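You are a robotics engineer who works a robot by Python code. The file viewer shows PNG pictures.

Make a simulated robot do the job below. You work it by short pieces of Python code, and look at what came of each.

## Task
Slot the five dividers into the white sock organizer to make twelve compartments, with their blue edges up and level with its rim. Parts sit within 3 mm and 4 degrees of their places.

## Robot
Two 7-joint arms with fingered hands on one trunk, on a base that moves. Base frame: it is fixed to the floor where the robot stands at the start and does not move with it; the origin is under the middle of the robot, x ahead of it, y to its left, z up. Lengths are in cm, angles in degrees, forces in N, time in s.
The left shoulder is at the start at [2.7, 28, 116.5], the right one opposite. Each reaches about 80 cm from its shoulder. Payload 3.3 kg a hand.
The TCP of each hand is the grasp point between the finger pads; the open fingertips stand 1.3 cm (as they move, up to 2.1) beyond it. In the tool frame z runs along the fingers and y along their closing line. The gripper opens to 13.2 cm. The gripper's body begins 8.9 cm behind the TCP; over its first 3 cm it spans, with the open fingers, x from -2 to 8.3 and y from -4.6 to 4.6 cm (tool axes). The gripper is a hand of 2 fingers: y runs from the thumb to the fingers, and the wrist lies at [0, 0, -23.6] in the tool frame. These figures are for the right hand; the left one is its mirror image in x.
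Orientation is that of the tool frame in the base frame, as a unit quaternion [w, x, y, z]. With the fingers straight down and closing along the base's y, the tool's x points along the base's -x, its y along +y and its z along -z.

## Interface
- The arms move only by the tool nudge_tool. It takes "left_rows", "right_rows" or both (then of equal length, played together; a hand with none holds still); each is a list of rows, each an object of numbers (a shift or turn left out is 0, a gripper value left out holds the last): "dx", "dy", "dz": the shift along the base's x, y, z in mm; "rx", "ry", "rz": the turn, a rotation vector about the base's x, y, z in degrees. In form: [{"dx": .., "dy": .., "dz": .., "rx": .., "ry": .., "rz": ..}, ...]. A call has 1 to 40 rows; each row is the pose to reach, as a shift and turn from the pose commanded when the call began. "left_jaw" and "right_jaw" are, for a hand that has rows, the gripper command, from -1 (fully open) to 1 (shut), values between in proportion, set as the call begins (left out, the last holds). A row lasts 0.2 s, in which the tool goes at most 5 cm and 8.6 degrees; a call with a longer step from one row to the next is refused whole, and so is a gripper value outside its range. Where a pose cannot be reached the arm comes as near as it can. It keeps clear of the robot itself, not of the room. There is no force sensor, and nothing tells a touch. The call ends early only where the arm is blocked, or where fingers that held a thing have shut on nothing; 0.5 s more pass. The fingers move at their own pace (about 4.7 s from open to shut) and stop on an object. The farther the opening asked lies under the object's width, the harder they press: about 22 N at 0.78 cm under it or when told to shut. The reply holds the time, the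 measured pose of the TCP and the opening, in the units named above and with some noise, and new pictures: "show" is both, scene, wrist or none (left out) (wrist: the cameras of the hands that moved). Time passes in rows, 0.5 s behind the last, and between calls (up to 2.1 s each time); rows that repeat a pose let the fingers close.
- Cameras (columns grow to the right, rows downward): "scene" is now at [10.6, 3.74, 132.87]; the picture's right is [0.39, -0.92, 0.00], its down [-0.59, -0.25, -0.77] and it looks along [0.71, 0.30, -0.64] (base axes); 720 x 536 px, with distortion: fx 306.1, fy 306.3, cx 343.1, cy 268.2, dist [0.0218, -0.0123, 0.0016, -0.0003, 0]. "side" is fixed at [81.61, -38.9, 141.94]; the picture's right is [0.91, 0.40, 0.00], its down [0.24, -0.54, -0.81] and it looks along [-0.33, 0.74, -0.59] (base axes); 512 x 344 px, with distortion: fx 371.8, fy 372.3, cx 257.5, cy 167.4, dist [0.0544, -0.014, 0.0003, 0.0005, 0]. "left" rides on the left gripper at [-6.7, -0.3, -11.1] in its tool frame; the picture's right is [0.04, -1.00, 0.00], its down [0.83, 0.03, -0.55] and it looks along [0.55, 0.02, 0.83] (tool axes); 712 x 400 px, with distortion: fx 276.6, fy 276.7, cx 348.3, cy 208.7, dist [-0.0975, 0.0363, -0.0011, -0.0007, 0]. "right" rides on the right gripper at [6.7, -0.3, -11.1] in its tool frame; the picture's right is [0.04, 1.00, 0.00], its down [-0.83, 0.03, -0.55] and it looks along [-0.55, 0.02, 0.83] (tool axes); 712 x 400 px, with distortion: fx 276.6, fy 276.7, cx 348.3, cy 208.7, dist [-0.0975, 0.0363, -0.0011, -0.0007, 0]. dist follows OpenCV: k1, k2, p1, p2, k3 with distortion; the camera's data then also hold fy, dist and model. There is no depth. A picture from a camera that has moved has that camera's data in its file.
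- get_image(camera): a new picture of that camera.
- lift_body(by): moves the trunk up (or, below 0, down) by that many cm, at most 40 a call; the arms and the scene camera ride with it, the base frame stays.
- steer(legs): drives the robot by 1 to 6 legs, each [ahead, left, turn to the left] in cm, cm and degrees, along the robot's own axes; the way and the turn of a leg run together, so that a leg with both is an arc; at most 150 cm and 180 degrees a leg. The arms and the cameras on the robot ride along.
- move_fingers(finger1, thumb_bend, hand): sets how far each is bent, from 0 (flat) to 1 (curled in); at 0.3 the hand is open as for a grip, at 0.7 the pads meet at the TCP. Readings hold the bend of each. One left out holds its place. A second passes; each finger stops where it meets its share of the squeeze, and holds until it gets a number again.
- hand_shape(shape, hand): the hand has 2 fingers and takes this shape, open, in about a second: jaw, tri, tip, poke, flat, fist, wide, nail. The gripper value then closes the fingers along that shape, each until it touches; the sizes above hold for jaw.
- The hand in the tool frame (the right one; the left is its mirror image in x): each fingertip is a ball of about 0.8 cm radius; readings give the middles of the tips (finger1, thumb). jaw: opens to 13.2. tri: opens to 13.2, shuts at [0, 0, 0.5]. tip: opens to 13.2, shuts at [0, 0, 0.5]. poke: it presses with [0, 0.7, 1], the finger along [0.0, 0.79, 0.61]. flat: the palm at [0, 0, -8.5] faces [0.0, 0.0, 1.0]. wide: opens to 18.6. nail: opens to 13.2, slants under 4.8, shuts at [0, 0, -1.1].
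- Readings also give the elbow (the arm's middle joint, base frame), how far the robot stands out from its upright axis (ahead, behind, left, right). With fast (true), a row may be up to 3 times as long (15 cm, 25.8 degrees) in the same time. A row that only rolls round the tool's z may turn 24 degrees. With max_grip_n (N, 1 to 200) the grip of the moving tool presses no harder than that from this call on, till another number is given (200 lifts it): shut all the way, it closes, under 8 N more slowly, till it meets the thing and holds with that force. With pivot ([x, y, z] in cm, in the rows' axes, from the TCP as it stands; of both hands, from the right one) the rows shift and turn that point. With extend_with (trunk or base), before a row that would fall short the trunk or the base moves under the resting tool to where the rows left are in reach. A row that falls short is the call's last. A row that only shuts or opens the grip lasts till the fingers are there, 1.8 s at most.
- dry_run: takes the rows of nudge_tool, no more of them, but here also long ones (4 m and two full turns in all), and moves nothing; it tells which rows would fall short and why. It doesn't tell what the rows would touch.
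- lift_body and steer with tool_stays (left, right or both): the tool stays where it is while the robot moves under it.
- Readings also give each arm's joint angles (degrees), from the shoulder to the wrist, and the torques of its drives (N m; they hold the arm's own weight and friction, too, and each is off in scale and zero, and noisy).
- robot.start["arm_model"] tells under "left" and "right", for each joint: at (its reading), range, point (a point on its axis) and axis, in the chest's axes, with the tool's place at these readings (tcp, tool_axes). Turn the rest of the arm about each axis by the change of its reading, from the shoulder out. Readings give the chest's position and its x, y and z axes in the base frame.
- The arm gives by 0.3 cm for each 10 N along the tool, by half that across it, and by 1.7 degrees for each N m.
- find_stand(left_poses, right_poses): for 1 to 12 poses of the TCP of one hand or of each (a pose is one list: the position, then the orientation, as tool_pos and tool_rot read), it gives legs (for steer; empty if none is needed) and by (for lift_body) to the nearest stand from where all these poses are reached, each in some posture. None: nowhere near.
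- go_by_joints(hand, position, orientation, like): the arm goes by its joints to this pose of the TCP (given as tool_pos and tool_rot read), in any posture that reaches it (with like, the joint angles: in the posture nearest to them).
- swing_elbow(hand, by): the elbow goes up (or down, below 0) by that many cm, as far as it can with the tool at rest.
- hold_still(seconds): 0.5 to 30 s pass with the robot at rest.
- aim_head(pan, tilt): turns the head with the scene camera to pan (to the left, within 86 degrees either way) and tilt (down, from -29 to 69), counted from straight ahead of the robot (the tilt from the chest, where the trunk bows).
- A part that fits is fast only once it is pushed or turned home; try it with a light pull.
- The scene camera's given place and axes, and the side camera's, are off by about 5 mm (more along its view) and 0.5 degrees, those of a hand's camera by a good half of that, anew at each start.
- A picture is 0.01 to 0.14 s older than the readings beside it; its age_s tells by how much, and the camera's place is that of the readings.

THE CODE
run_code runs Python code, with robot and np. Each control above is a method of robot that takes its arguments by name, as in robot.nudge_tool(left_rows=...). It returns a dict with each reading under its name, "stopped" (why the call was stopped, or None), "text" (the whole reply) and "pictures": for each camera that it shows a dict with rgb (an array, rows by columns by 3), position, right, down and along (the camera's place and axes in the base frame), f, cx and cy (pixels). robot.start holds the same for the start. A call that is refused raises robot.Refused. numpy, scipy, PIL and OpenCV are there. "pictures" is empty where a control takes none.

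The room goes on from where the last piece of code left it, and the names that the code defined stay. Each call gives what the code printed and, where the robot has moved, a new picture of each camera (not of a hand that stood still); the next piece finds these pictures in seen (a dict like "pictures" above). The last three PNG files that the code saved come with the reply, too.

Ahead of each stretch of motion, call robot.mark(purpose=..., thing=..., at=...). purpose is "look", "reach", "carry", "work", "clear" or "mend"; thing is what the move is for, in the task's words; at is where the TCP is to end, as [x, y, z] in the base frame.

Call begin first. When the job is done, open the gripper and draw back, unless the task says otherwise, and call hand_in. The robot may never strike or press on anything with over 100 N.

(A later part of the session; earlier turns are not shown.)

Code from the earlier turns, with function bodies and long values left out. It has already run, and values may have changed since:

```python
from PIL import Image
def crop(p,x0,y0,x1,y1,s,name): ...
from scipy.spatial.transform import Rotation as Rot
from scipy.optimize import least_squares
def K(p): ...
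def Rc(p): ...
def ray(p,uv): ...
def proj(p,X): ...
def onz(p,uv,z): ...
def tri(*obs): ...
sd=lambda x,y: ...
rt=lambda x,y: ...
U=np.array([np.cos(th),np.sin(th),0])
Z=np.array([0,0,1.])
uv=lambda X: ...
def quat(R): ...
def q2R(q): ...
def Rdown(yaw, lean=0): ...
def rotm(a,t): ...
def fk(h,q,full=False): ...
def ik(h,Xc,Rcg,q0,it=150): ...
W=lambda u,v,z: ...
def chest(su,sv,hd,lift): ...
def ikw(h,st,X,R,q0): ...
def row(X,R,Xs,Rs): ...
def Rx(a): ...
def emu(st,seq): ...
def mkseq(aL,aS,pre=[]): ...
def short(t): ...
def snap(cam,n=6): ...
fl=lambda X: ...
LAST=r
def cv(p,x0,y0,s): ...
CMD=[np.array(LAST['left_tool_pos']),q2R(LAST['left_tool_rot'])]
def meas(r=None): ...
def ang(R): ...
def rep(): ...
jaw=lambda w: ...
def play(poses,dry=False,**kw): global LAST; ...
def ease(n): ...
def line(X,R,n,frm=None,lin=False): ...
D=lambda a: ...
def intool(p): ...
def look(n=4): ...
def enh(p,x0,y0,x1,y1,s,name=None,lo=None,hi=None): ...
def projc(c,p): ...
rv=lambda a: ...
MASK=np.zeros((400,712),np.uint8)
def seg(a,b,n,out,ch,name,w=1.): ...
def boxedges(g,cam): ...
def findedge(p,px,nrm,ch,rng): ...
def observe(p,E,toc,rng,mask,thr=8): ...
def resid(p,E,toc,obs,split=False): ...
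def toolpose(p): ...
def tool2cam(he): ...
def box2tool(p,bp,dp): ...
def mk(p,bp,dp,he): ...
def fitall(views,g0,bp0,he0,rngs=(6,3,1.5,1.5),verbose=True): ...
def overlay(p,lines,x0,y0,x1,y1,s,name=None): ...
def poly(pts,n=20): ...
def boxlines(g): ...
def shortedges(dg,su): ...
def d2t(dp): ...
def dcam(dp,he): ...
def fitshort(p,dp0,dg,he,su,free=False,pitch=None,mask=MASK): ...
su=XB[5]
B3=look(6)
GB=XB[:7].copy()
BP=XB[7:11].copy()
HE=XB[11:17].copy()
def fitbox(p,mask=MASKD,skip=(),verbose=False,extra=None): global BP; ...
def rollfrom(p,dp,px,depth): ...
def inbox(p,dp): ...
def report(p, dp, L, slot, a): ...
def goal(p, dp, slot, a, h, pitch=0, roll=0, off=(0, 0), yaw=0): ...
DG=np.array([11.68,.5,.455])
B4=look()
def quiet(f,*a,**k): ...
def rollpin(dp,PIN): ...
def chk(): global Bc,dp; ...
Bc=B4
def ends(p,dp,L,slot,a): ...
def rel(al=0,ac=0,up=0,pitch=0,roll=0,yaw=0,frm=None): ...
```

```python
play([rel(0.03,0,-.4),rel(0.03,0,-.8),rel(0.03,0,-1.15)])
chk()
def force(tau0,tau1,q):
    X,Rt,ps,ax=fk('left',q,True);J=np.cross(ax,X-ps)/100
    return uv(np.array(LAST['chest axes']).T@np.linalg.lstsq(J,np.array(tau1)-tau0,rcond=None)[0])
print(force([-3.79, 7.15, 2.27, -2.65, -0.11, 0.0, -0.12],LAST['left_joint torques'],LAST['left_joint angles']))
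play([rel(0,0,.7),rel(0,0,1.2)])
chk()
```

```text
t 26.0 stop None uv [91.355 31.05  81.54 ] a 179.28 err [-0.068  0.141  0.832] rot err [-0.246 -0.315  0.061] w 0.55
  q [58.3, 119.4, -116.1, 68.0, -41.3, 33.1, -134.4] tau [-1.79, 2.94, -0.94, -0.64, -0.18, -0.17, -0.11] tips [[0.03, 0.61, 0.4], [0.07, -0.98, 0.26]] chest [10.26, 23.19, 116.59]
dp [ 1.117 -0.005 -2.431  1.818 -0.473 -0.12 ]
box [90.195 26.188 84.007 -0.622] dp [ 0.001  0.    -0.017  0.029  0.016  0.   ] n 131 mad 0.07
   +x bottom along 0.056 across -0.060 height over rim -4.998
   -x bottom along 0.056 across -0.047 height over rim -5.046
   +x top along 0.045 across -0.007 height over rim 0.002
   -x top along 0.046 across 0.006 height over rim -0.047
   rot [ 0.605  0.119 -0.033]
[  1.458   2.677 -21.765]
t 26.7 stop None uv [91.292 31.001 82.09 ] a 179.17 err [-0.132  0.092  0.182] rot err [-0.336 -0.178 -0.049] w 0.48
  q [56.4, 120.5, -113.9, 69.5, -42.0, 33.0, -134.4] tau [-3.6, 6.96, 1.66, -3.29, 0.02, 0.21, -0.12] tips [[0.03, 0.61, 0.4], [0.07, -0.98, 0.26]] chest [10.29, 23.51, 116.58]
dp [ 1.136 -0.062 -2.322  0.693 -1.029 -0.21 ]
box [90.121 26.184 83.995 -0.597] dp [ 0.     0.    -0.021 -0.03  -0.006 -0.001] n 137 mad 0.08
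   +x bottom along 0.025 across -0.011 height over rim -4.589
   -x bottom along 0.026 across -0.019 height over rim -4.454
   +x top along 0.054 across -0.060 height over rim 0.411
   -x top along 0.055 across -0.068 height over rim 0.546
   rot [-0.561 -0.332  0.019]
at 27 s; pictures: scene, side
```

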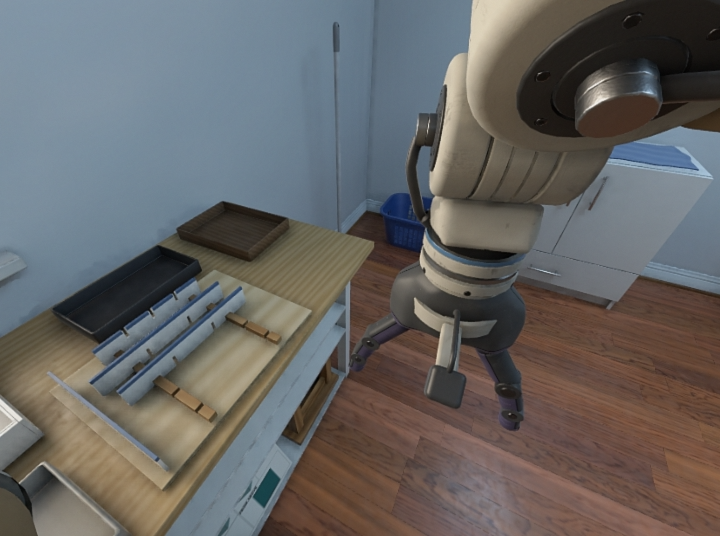

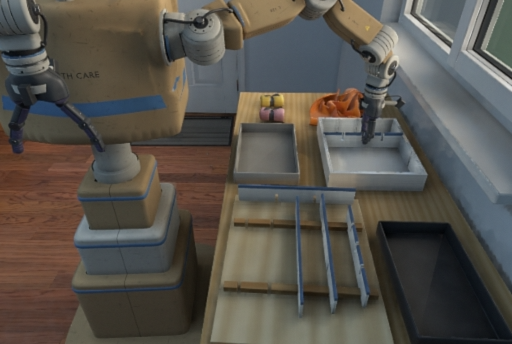

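```python
play([rel(0,0,-.35),rel(0,0,-.6)])
robot.mark(purpose='clear',thing='first short divider',at=fl(CMD[0]+6*Z))
play([(CMD[0].copy(),CMD[1])],left_jaw=jaw(2.6))
def arc(X1,R1,ztop,n,up=0.25,dn=0.15,frm=None,delay=0.16,early=0.0):
    Xs,Rs=frm or CMD;r_=Rot.from_matrix(R1@Rs.T).as_rotvec();out=[]
    sm=lambda t:(lambda c:c*c*(3-2*c))(np.clip(t,0,1))
    for t in np.arange(1,n+1)/n:
        s=sm((t-delay)/(1-delay-early));X=Xs+(X1-Xs)*s
        X[2]=Xs[2]+(ztop-Xs[2])*sm(t/up)+(X1[2]-ztop)*sm((t-1+dn)/dn)
        out.append((X,Rot.from_rotvec(r_*s).as_matrix()@Rs))
    return out
ERR=W(-.2,.1,.17)
G=W(80.12,-13.1,84)-1.05*D(87.8)-2.1*Z+0.09*U
ps=arc(G+4.5*Z-ERR,Rx(87.8),89,19,up=.3,dn=.25,delay=.2)
print(np.array([uv(p[0]) for p in ps]));print(play(ps+[(G-ERR,Rx(87.8))],dry=True))
```

```text
t 27.3 stop None uv [91.356 31.158 81.51 ] a 179.17 err [-0.067  0.249  0.202] rot err [-0.336 -0.178 -0.049] w 0.48
  q [57.3, 119.8, -115.2, 68.8, -41.4, 33.0, -134.2] tau [-2.83, 6.05, 1.19, -2.67, 0.09, -0.18, -0.04] tips [[0.03, 0.61, 0.4], [0.07, -0.98, 0.26]] chest [10.31, 23.51, 116.59]
t 28.4 stop None uv [91.337 30.874 81.6  ] a 179.17 err [-0.087 -0.035  0.292] rot err [-0.336 -0.178 -0.049] w 2.66
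  q [57.4, 119.8, -115.3, 68.9, -41.3, 32.9, -134.2] tau [-3.81, 7.14, 1.57, -3.08, -0.07, 0.03, -0.09] tips [[-0.06, 2.07, 0.58], [-0.08, -2.22, 0.41]] chest [10.3, 23.51, 116.59]
[[ 91.423  30.909  81.935]
 [ 91.423  30.909  83.484]
 [ 91.423  30.909  85.457]
 [ 91.418  30.886  87.356]
 [ 91.228  30.109  88.68 ]
 [ 90.796  28.345  89.   ]
 [ 90.16   25.747  89.   ]
 [ 89.358  22.471  89.   ]
 [ 88.427  18.67   89.   ]
 [ 87.406  14.498  89.   ]
 [ 86.332  10.111  89.   ]
 [ 85.243   5.662  89.   ]
 [ 84.177   1.305  89.   ]
 [ 83.171  -2.805  89.   ]
 [ 82.263  -6.513  88.815]
 [ 81.491  -9.666  88.149]
 [ 80.893 -12.109  87.29 ]
 [ 80.507 -13.689  86.547]
 [ 80.37  -14.249  86.23 ]]
every row is in reach
left fingertips at the last pose, as now bent (base frame): [[81.6, 18.2, 81.3], [77.5, 16.7, 81.4]]
at 28 s; pictures: scene, left, side
```

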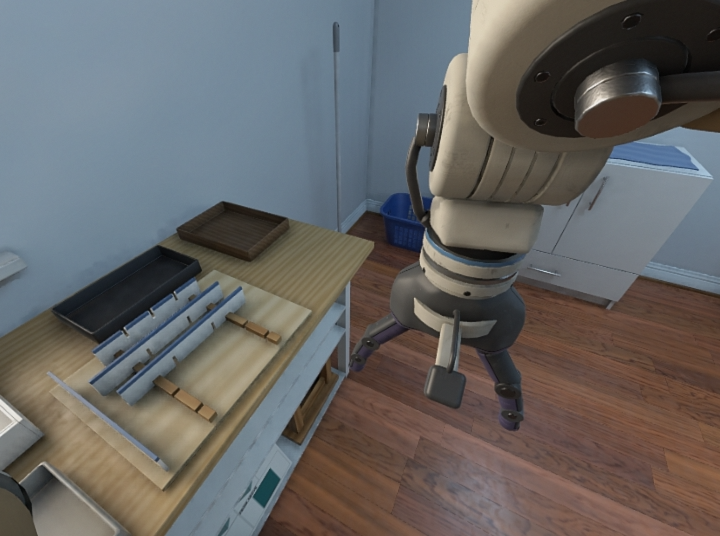

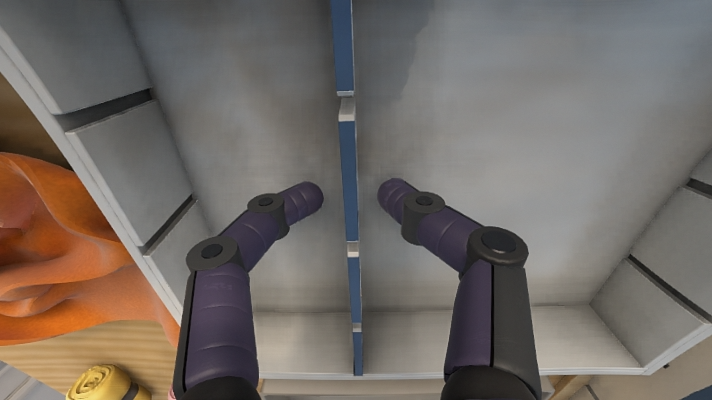

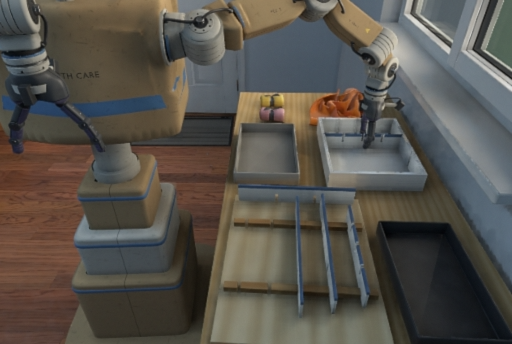

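```python
robot.mark(purpose='reach',thing='second short divider',at=fl(G))
play(arc(G+4.5*Z-ERR,Rx(87.8),89,21,up=.3,dn=.25,delay=.2))
Hh=look()
dp=fitshort(Hh,[1.05,-.1,2.4,0,0,0],DG,HE,su,pitch=0)[:6]
crop(Hh,200,0,500,400,3,'a.png')
```

```text
t 33.1 stop None uv [ 80.242 -14.178  86.28 ] a 87.64 err [-0.128  0.072  0.05 ] rot err [ 0.227  0.282 -0.156] w 2.63
  q [-46.6, 129.8, 0.4, 76.1, -39.4, 36.2, -163.6] tau [9.22, 5.97, 1.81, -3.42, 0.01, 0.09, -0.06] tips [[-0.06, 2.07, 0.58], [-0.08, -2.22, 0.41]] chest [10.42, 23.16, 116.53]
[ 1.031  0.02   2.383  0.     0.004 -0.184 11.68   0.481  0.456] +- [0.007 0.003 0.016 0.01  0.049 0.028 0.005 0.006 0.005]
    {'t0-1': (7, 0.49), 't01': (14, -0.15), 'b0': (3, 0.08), 't1-1': (28, -0.1), 't11': (28, 0.09), 'a1': (3, 0.09), 't2-1': (4, 0.3), 't21': (20, -0.13), 'b2': (3, -0.21), 't3-1': (30, 0.01), 't31': (30, 0.07), 'a3': (3, -0.26), 'b3': (3, -0.02)}
at 33 s; pictures: scene, left, side, a.png
```

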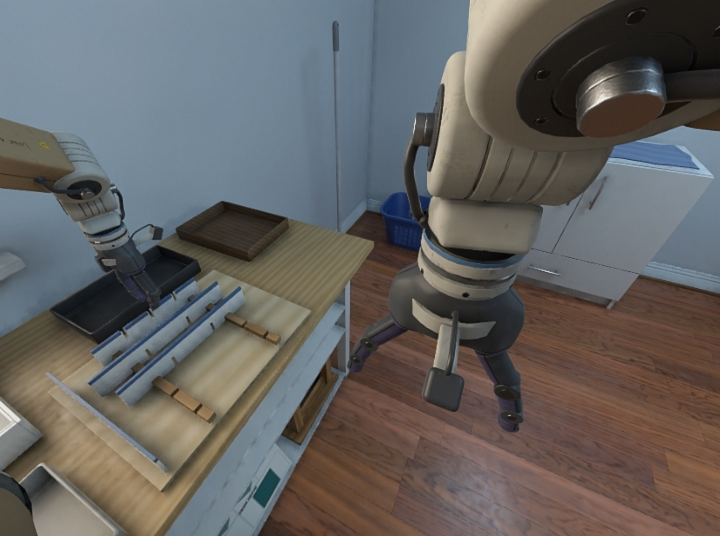

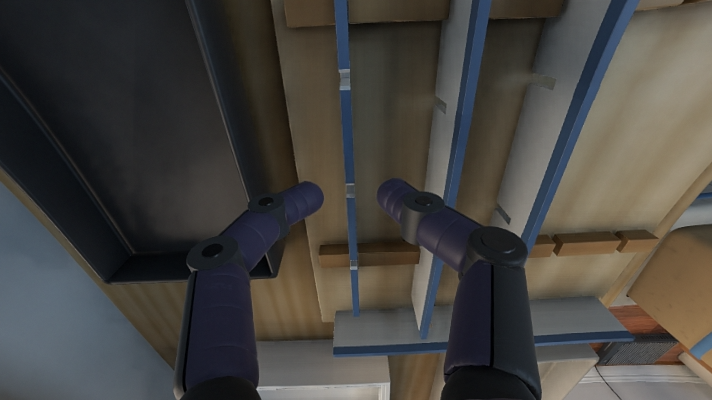

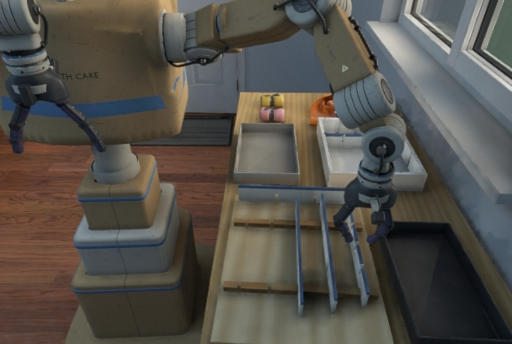

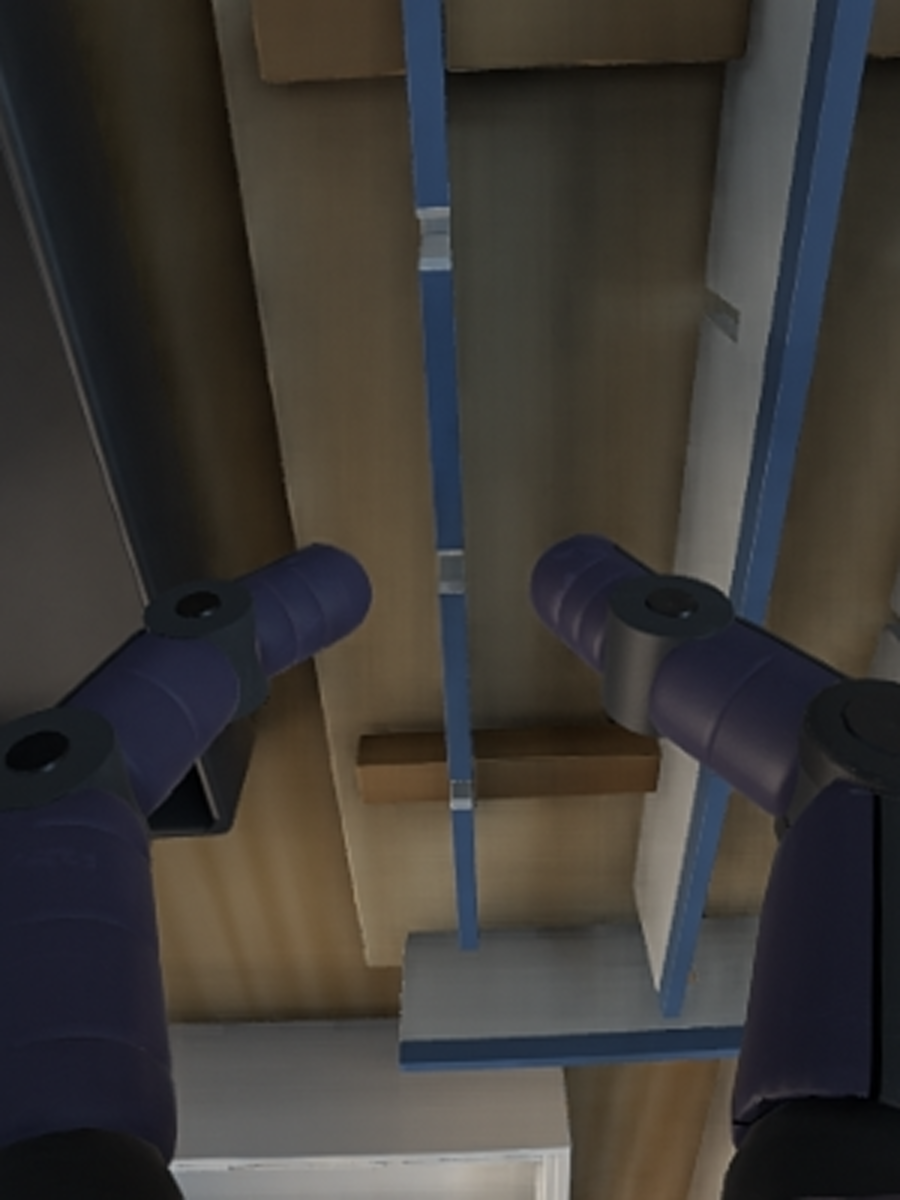

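```python
play(line(*rel(-.03,.1,-4.55),4))
H5=look()
play([(CMD[0].copy(),CMD[1])],left_jaw=1)
H6=look()
fitshort(H5,[1.05,-.1,-2.1,0,0,0],DG,HE,su);dp=fitshort(H6,[1.05,-.1,-2.1,0,0,0],DG,HE,su)[:6]
if 0.3<LAST['left_gripper_width']<0.65:
    slot=np.array([0,-4.79,0]);BP[:]=[90.14,26.2,84.02,-0.57]
    Xe=B4['cmd'][0]-9.6*D(90-.57)+0.45*Z;Re=rv([0,0,-.3])@B4['cmd'][1]@rv([0,-.4,0])
    robot.mark(purpose='carry',thing='second short divider',at=fl(Xe-6*Z))
    ps=arc(Xe,Re,89.5,24,up=.3,dn=.25,delay=.27)
    t_=play(ps,dry=True);print(t_)
    if 'every row' in t_:
        play(ps);chk()
        Image.fromarray(np.hstack([enh(p,332,80,364,125,12) for p in (B3,H6,Bc)])).save('c.png')
```

```text
t 34.3 stop None uv [ 80.395 -14.068  81.81 ] a 87.64 err [-0.073  0.215  0.13 ] rot err [ 0.069  0.317 -0.156] w 2.63
  q [-55.4, 129.7, 0.7, 74.3, -30.7, 33.9, -159.3] tau [9.45, 5.03, 1.7, -3.37, 0.08, 0.08, -0.06] tips [[-0.06, 2.07, 0.58], [-0.08, -2.22, 0.41]] chest [10.43, 23.15, 116.52]
t 36.0 stop None uv [ 80.438 -14.226  81.82 ] a 87.64 err [-0.03   0.057  0.14 ] rot err [ 0.069  0.317 -0.156] w 0.19
  q [-55.5, 129.7, 0.8, 74.2, -30.6, 33.9, -159.3] tau [10.6, 4.83, 1.41, -2.86, -0.05, 0.08, -0.08] tips [[0.01, 0.69, 0.47], [0.01, -0.78, 0.37]] chest [10.44, 23.15, 116.52]
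[ 0.97  -0.074 -2.167 -0.    -0.122 -0.152 11.68   0.481  0.459] +- [0.007 0.002 0.014 0.01  0.088 0.022 0.005 0.005 0.003]
    {'t0-1': (5, 0.45), 't01': (11, 0.01), 'b0': (3, 0.05), 't1-1': (14, -0.16), 't11': (17, -0.04), 'a1': (3, 0.15), 'b1': (3, -0.15), 't2-1': (18, 0.01), 't21': (30, -0.02), 'a2': (3, -0.08), 'b2': (3, -0.11), 't3-1': (30, 0.04), 't31': (30, 0.07), 'a3': (3, -0.16), 'b3': (3, -0.06)}
[ 1.073  0.02  -2.277 -0.    -0.333 -0.155 11.68   0.498  0.453] +- [0.007 0.002 0.014 0.01  0.086 0.019 0.005 0.004 0.003]
    {'t0-1': (12, -0.03), 't01': (12, 0.02), 'b0': (3, 0.02), 't1-1': (17, 0.04), 't11': (16, -0.02), 'a1': (3, 0.1), 'b1': (3, -0.18), 't2-1': (30, 0.01), 't21': (30, -0.03), 'a2': (3, -0.24), 'b2': (3, 0.17), 't3-1': (30, -0.01), 't31': (30, 0.02), 'a3': (3, 0.14), 'b3': (3, -0.02)}
at 36 s; pictures: scene, left, side
```

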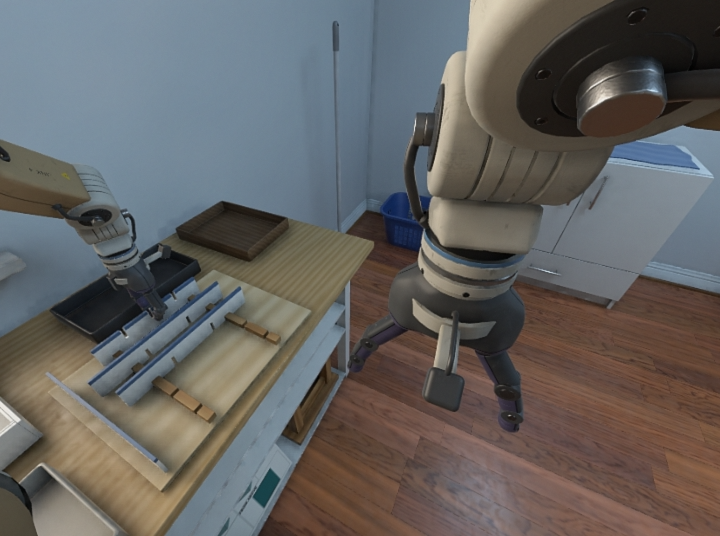

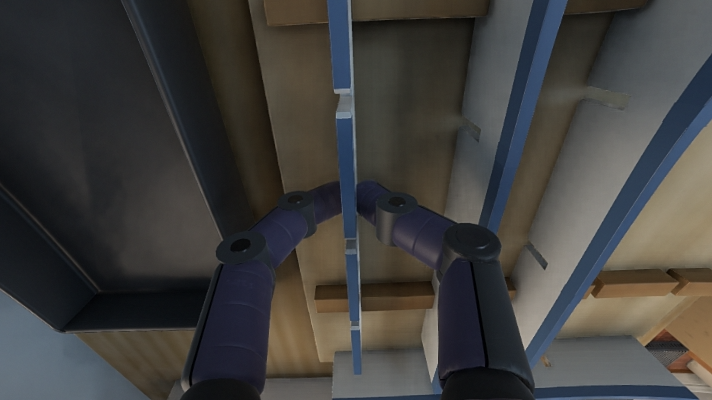

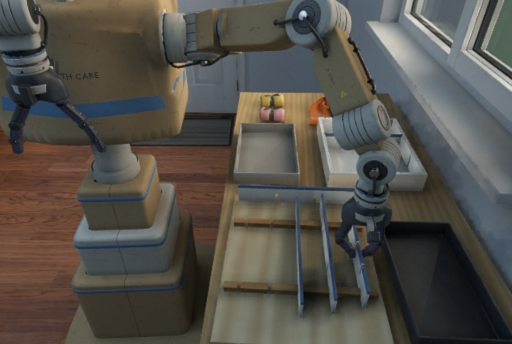

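```python
slot=np.array([0,-4.79,0]);BP[:]=[90.14,26.2,84.02,-0.57];GB[6]=4.79
Xe=B4['cmd'][0]-9.6*D(90-.57)+0.45*Z;Re=rv([0,0,-.3])@B4['cmd'][1]@rv([0,-.4,0])
robot.mark(purpose='carry',thing='second short divider',at=fl(Xe-6*Z))
ps=arc(Xe,Re,89.5,24,up=.3,dn=.25,delay=.27)
t_=play(ps,dry=True);print(t_)
if 'every row' in t_:
    play(ps);chk()
    Image.fromarray(np.hstack([enh(p,332,80,364,125,12) for p in (B3,H6,Bc)])).save('c.png')
```

```text
every row is in reach
left fingertips at the last pose, as now bent (base frame): [[75.9, 55.3, 87.4], [76.5, 53.9, 87.5]]
t 41.2 stop None uv [91.404 21.458 87.9  ] a 179.39 err [0.041 0.082 0.093] rot err [ 0.087 -0.129 -0.03 ] w 0.19
  q [32.4, 122.7, -85.8, 81.0, -44.2, 33.6, -119.8] tau [-1.52, 10.4, 2.45, -2.88, -0.22, -0.19, -0.07] tips [[0.01, 0.69, 0.47], [0.01, -0.78, 0.37]] chest [10.4, 23.42, 116.41]
dp [ 1.097  0.108 -2.239  4.445  0.028 -0.07 ]
box [90.137 26.093 84.005 -0.533] dp [-0.     0.001 -0.006 -0.047  0.051  0.002] n 207 mad 0.09
   +x bottom along -0.101 across -0.039 height over rim 1.202
   -x bottom along -0.101 across -0.051 height over rim 1.233
   +x top along -0.095 across 0.210 height over rim 6.196
   -x top along -0.095 across 0.198 height over rim 6.226
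   rot [ 2.855 -0.073  0.031]
at 41 s; pictures: scene, left, side, c.png
```

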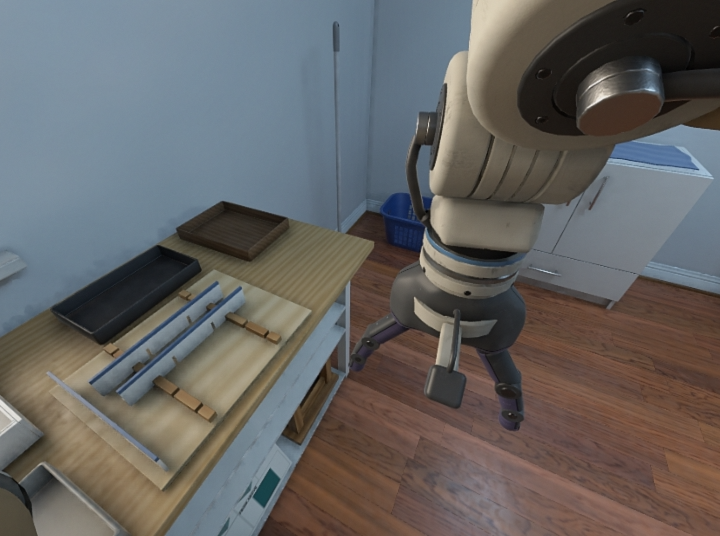

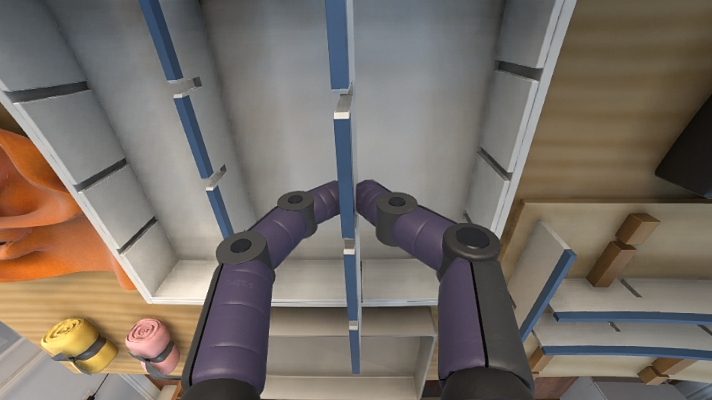

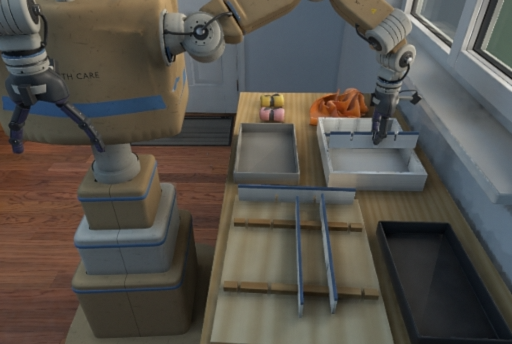

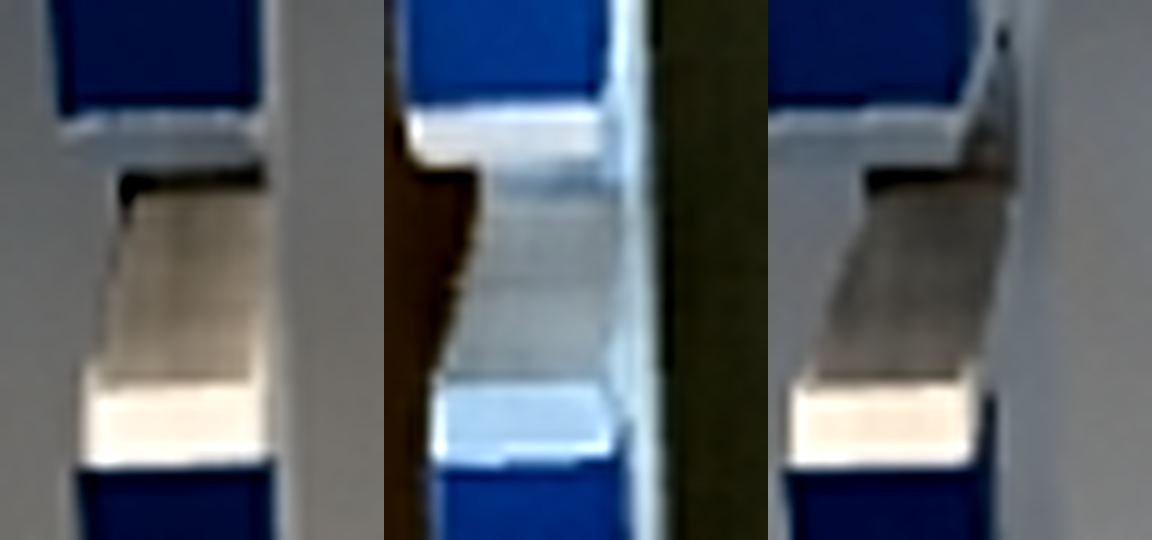

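```python
BAND=0.8
def shortedges(dg,su):
    L,Tk,li=dg;E=[]
    ends_=[-L,-su-li,-su+li,-li,li,su-li,su+li,L]
    for i in range(4):
        a,b=ends_[2*i],ends_[2*i+1]
        for s in (-1,1):
            z=BAND if s==SIDE else 0
            E.append(seg((a+.2+z,s*Tk/2,z),(b-.2,s*Tk/2,z),30,(0,-s,0),0,f't{i}{s}',.5))
        E.append(seg((a,-.1,0),(a,.1,0),3,(1,0,0),0,f'a{i}'));E.append(seg((b,-.1,0),(b,.1,0),3,(-1,0,0),0,f'b{i}'))
    return E
SIDE=-1
for _ in range(2):
    dp=fitshort(Bc,dp,DG,HE,su)[:6];dp[3]=rollfrom(Bc,dp,(345.9,95.2),2.55)[0]
M,t=d2t(dp);PIN=M@np.array([-1.1,0,2.6])+t;print(dp,PIN)
report(Bc,dp,11.68,slot,180)
def divlines(L,T=.25):
    return [(poly([(-L,T,0),(L,T,0),(L,-T,0),(-L,-T,0)],60),(0,255,0)),(poly([(-L,-T,5),(L,-T,5),(L,-T,0)],60),(255,255,0))]
def clipl(c): return c[(c[:,2]>1)&(np.hypot(c[:,0],c[:,1])<1.7*c[:,2])]
def showdiv(p,dp,L,name,boxes=((325,0,370,110),(335,245,380,355))):
    f=dcam(dp,HE);fb=mk(p,p['bx'][:4],p['bx'][4:],HE) if 'bx' in p else None
    ls=[(projc(clipl(f(l)),p),c) for l,c in divlines(L)]
    if fb:ls+=[(projc(clipl(fb(l)),p),(255,0,0)) for l in boxlines(GB)[4:]]
    Image.fromarray(np.hstack(sum([[overlay(p,ls,*b,9),enh(p,*b,9)] for b in boxes],[]))).save(name)
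showdiv(Bc,dp,11.68,'a.png')
```

```text
[ 1.098  0.141 -2.236  4.445  0.084 -0.081 11.682  0.486  0.457] +- [0.008 0.002 0.015 0.01  0.132 0.02  0.005 0.004 0.003]
    {'t0-1': (15, 0.13), 't01': (12, 0.08), 'b0': (3, -0.03), 't1-1': (13, -0.14), 't11': (16, -0.01), 'a1': (3, 0.02), 'b1': (3, 0.09), 't2-1': (30, -0.09), 't21': (25, -0.04), 'a2': (3, -0.11), 'b2': (3, -0.31), 't3-1': (30, -0.02), 't31': (30, -0.05), 'a3': (3, 0.76), 'b3': (3, 1.07)}
[ 1.098  0.136 -2.236  3.674  0.079 -0.081 11.682  0.496  0.457] +- [0.008 0.002 0.015 0.01  0.132 0.02  0.005 0.004 0.003]
    {'t0-1': (15, 0.13), 't01': (12, 0.08), 'b0': (3, -0.04), 't1-1': (13, -0.14), 't11': (16, -0.01), 'a1': (3, 0.02), 'b1': (3, 0.1), 't2-1': (30, -0.09), 't21': (25, -0.04), 'a2': (3, -0.09), 'b2': (3, -0.31), 't3-1': (30, -0.02), 't31': (30, -0.05), 'a3': (3, 0.74), 'b3': (3, 1.08)}
[ 1.098  0.136 -2.236  3.551  0.079 -0.081] [ 0.001 -0.024  0.36 ]
   +x bottom along -0.096 across 0.064 height over rim 1.208
   -x bottom along -0.096 across 0.057 height over rim 1.217
   +x top along -0.094 across 0.235 height over rim 6.205
   -x top along -0.094 across 0.228 height over rim 6.214
   rot [ 1.961 -0.023  0.018]
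at 41 s; pictures: a.png
```

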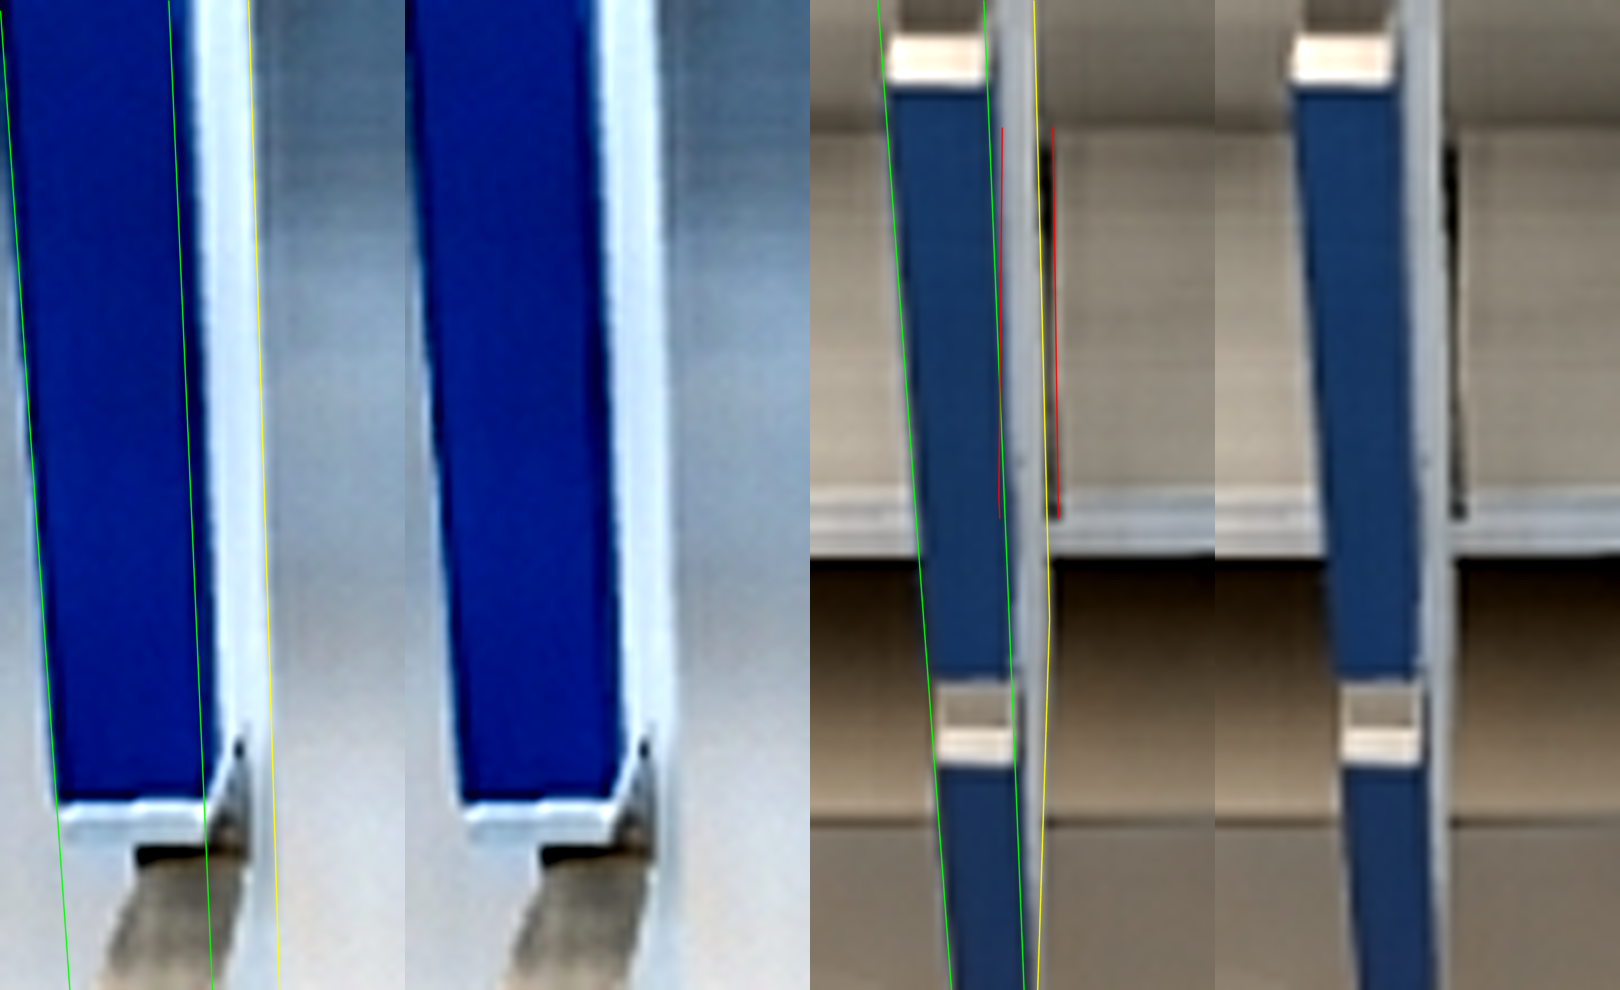

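```python
def fitshort(p,dp0,dg,he,su,free=False,pitch=None,mask=MASK):
    x=np.r_[dp0,dg]
    for rng in (7,3,2):
        O=observe(p,shortedges(x[6:],su),dcam(x[:6],he),rng,mask,5)
        def F(x):
            r=resid(p,shortedges(x[6:],su),dcam(x[:6],he),O);r=np.sign(r)*np.sqrt(2*(np.sqrt(1+r*r)-1))/.3
            return np.r_[r,(x[3]-dp0[3])/.01,(x[6:]-dg)/(.3 if free else np.array([.005,.05,.05])),0 if pitch is None else (x[4]-pitch)/.05]
        s=least_squares(F,x);x=s.x
    print(x);print('   ',{k:(len(v),round(float(np.median(v)),2)) for k,v in resid(p,shortedges(x[6:],su),dcam(x[:6],he),O,True).items()})
    return x
dp[3]=3.75
dp=fitshort(Bc,dp,DG,HE,su)[:6]
M,t=d2t(dp);PIN=M@np.array([-1.1,0,2.6])+t
report(Bc,dp,11.68,slot,180)
Image.fromarray(np.hstack([enh(p,340,310,372,385,12) for p in (B3,H6,Bc)])).save('c.png')
```

```text
[ 1.106  0.137 -2.219  3.75   0.255 -0.088 11.683  0.496  0.458]
    {'t0-1': (15, 0.15), 't01': (12, 0.1), 'b0': (3, -0.1), 't1-1': (12, -0.13), 't11': (16, -0.0), 'a1': (3, 0.0), 'b1': (3, 0.23), 't2-1': (30, -0.09), 't21': (25, -0.04), 'a2': (3, -0.19), 'b2': (3, -0.39), 't3-1': (30, -0.02), 't31': (30, -0.06), 'a3': (3, 0.86), 'b3': (3, 0.74)}
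   +x bottom along -0.073 across 0.046 height over rim 1.227
   -x bottom along -0.073 across 0.044 height over rim 1.165
   +x top along -0.086 across 0.235 height over rim 6.223
   -x top along -0.086 across 0.232 height over rim 6.161
   rot [2.16  0.153 0.003]
at 41 s; pictures: c.png
```

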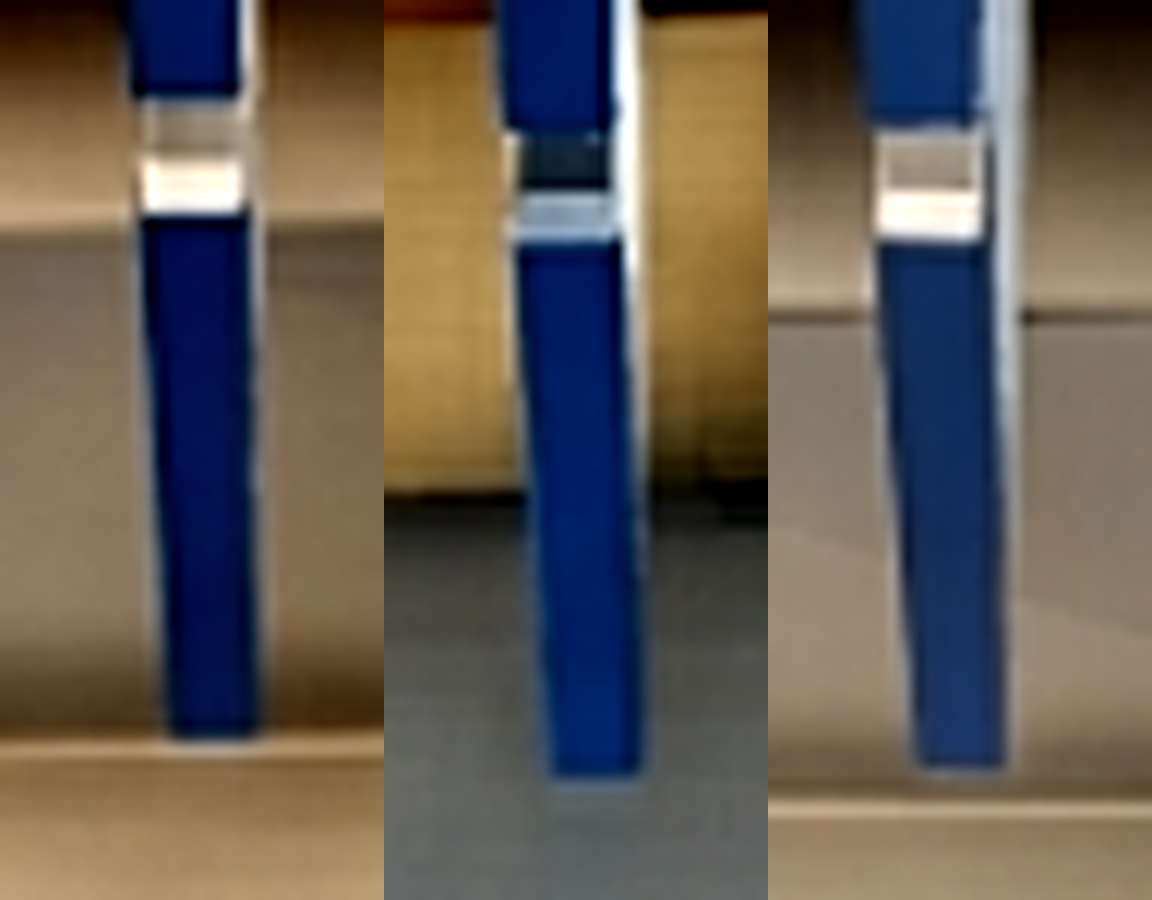

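```python
def fitshort(p,dp0,dg,he,su,free=False,pitch=None,mask=MASK,rngs=(2.2,1.5,1.2)):
    x=np.r_[dp0,dg]
    for rng in rngs:
        O=observe(p,shortedges(x[6:],su),dcam(x[:6],he),rng,mask,5)
        def F(x):
            r=resid(p,shortedges(x[6:],su),dcam(x[:6],he),O)/.3;r=np.sign(r)*np.sqrt(2*(np.sqrt(1+r*r)-1))
            return np.r_[r,(x[3]-dp0[3])/.01,(x[6:]-dg)/(.3 if free else np.array([.005,.05,.05])),0 if pitch is None else (x[4]-pitch)/.05]
        s=least_squares(F,x);x=s.x
    print(x);print('   ',{k:(len(v),round(float(np.median(v)),2)) for k,v in resid(p,shortedges(x[6:],su),dcam(x[:6],he),O,True).items()})
    return x
dp=fitshort(Bc,[1.07,.137,-2.28,3.75,-.45,-.08],DG,HE,su)[:6]
M,t=d2t(dp);PIN=M@np.array([-1.1,0,2.6])+t
report(Bc,dp,11.68,slot,180)
play(line(*goal(Bc,dp,slot,180,0.45,pitch=-1.1,roll=0.3),4))
chk();showdiv(Bc,dp,11.68,'a.png')
```

```text
[ 1.071  0.135 -2.283  3.75  -0.624 -0.056 11.68   0.492  0.454]
    {'t0-1': (14, 0.09), 't01': (12, 0.04), 'b0': (3, 0.03), 't1-1': (13, -0.15), 't11': (17, -0.02), 'a1': (3, 0.03), 'b1': (3, -0.27), 't2-1': (30, -0.08), 't21': (26, -0.02), 'a2': (3, 0.03), 'b2': (3, 0.26), 't3-1': (30, 0.02), 't31': (30, -0.03), 'a3': (3, -0.05), 'b3': (3, -0.09)}
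   +x bottom along -0.185 across 0.053 height over rim 1.112
   -x bottom along -0.183 across 0.028 height over rim 1.408
   +x top along -0.122 across 0.242 height over rim 6.108
   -x top along -0.120 across 0.217 height over rim 6.404
   rot [ 2.16  -0.725  0.076]
t 42.3 stop None uv [91.001 21.267 87.14 ] a 179.26 err [-0.158  0.018  0.134] rot err [ 0.028 -0.098 -0.238] w 0.19
  q [31.6, 121.8, -85.0, 82.5, -44.7, 30.8, -118.4] tau [-1.02, 10.24, 2.13, -3.38, -0.15, 0.01, -0.11] tips [[0.01, 0.69, 0.47], [0.01, -0.78, 0.37]] chest [10.41, 23.41, 116.41]
dp [ 1.07   0.136 -2.286  3.775 -0.634 -0.059]
box [90.167 26.038 84.026 -0.572] dp [ 0.     0.001  0.002 -0.024  0.051  0.003] n 200 mad 0.08
   +x bottom along 0.108 across 0.062 height over rim 0.186
   -x bottom along 0.112 across 0.008 height over rim 0.635
   +x top along 0.204 across 0.092 height over rim 5.185
   -x top along 0.208 across 0.038 height over rim 5.634
   rot [ 0.343 -1.1    0.136]
at 42 s; pictures: scene, left, side, a.png
```

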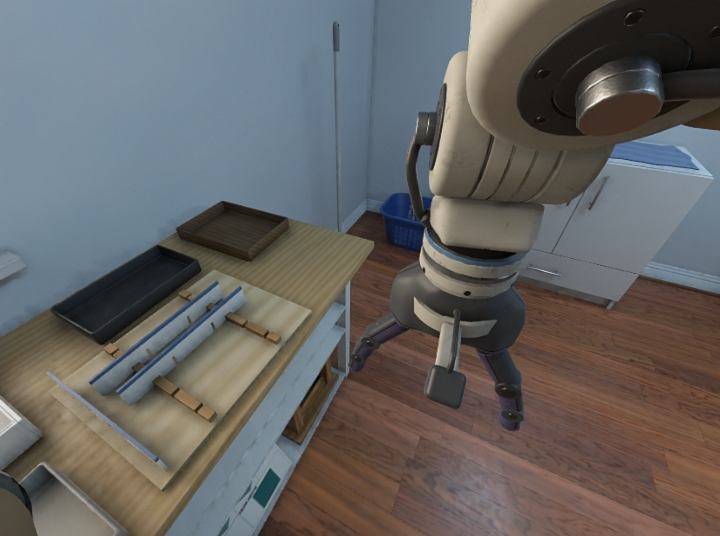

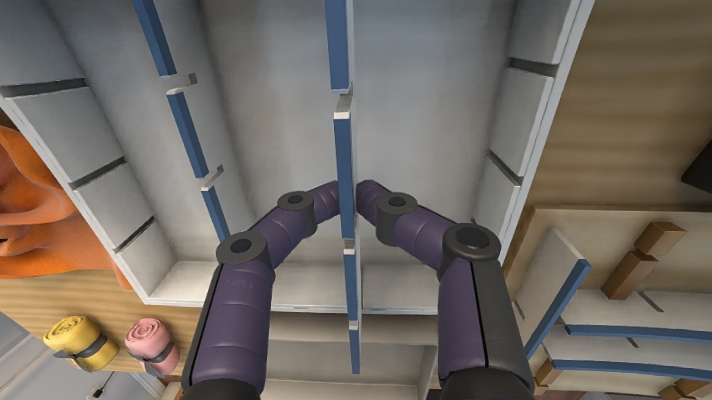

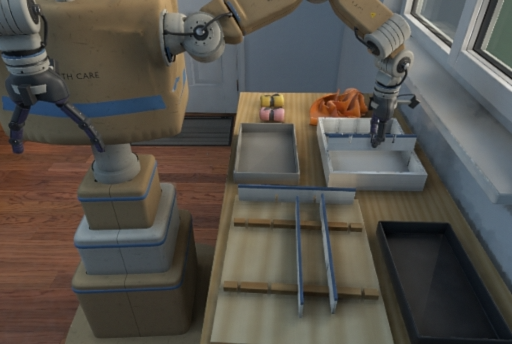

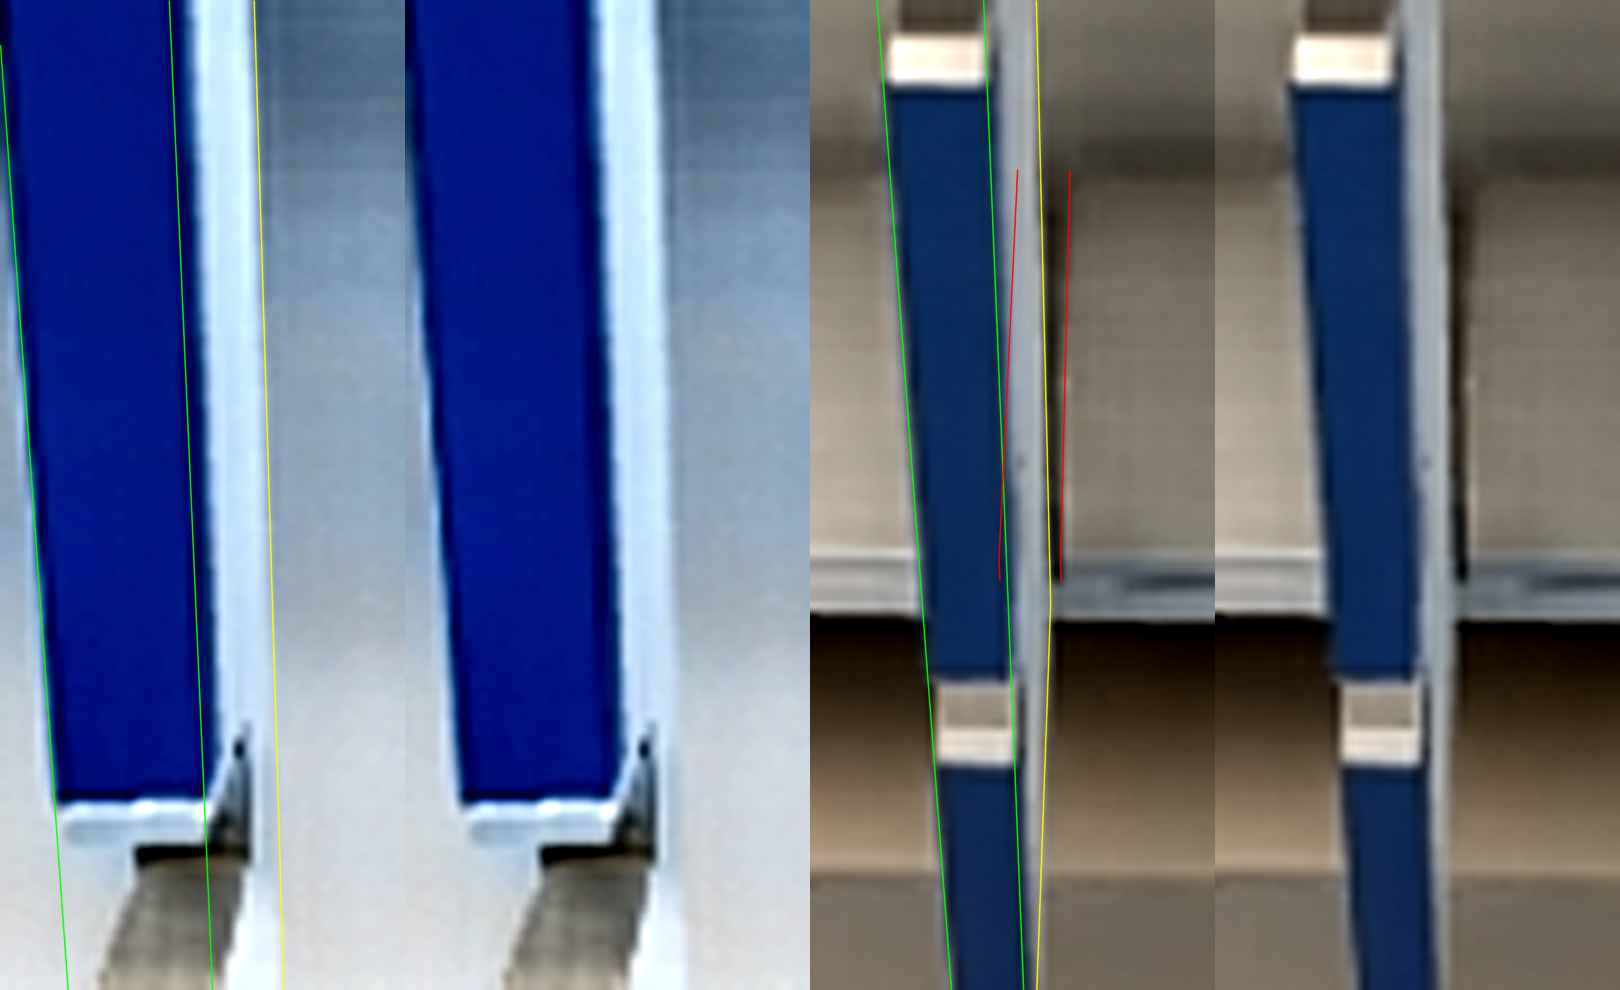

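```python
play([rel(-.1,-.05,-.05),rel(-.1,-.05,-.2),rel(-.1,-.05,-.45)])
chk()
```

```text
t 43.4 stop None uv [91.145 21.381 86.57 ] a 179.26 err [-0.114  0.183  0.014] rot err [ 0.028 -0.098 -0.238] w 0.19
  q [31.9, 121.1, -85.7, 81.9, -44.2, 30.7, -118.4] tau [-0.28, 11.23, 1.79, -2.81, -0.04, -0.21, -0.06] tips [[0.01, 0.69, 0.47], [0.01, -0.78, 0.37]] chest [10.4, 23.41, 116.41]
dp [ 1.07   0.134 -2.278  3.803 -0.532 -0.169]
box [90.109 26.049 83.953 -0.553] dp [-0.001  0.003 -0.024 -0.04   0.025  0.003] n 201 mad 0.09
   +x bottom along -0.018 across 0.115 height over rim -0.235
   -x bottom along -0.014 across 0.107 height over rim 0.173
   +x top along 0.069 across 0.150 height over rim 4.764
   -x top along 0.073 across 0.141 height over rim 5.172
   rot [ 0.397 -1.001  0.024]
at 43 s; pictures: scene, left, side
```

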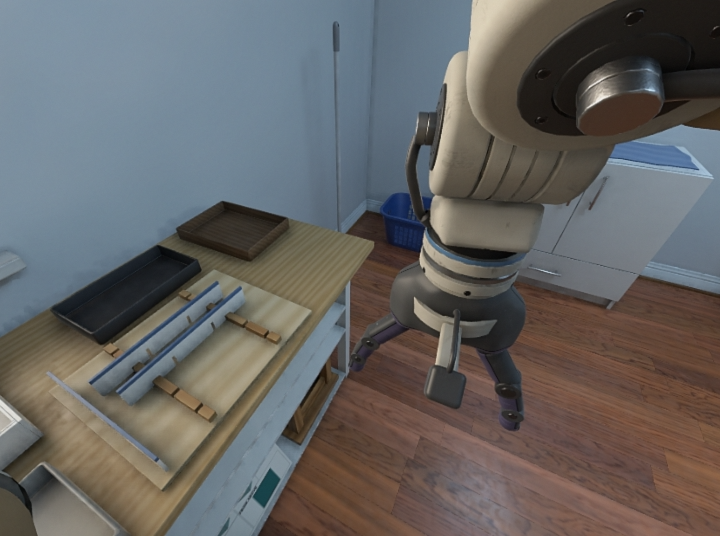

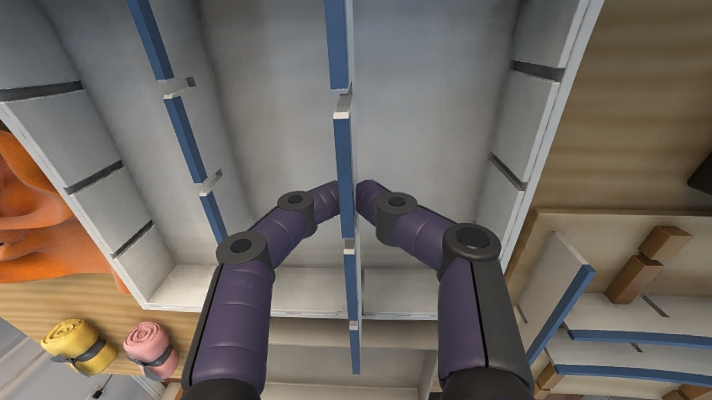

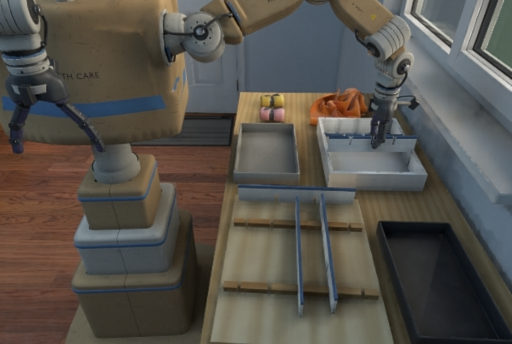

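```python
play([rel(0,-.12,0)])
chk()
```

```text
t 43.8 stop None uv [91.162 21.212 86.67 ] a 179.26 err [-0.096  0.133  0.114] rot err [ 0.028 -0.098 -0.238] w 0.19
  q [31.7, 121.1, -85.4, 82.2, -44.4, 30.5, -118.2] tau [-0.31, 11.01, 2.0, -2.93, -0.15, -0.17, -0.06] tips [[0.01, 0.69, 0.47], [0.01, -0.78, 0.37]] chest [10.41, 23.41, 116.41]
dp [ 1.07   0.137 -2.285  3.793 -0.631 -0.057]
box [90.19  26.059 84.001 -0.548] dp [ 0.     0.002 -0.007 -0.008  0.001  0.   ] n 197 mad 0.08
   +x bottom along 0.040 across -0.033 height over rim -0.228
   -x bottom along 0.044 across -0.090 height over rim 0.218
   +x top along 0.135 across -0.001 height over rim 4.771
   -x top along 0.140 across -0.058 height over rim 5.217
   rot [ 0.366 -1.095  0.142]
at 44 s; pictures: scene, side
```

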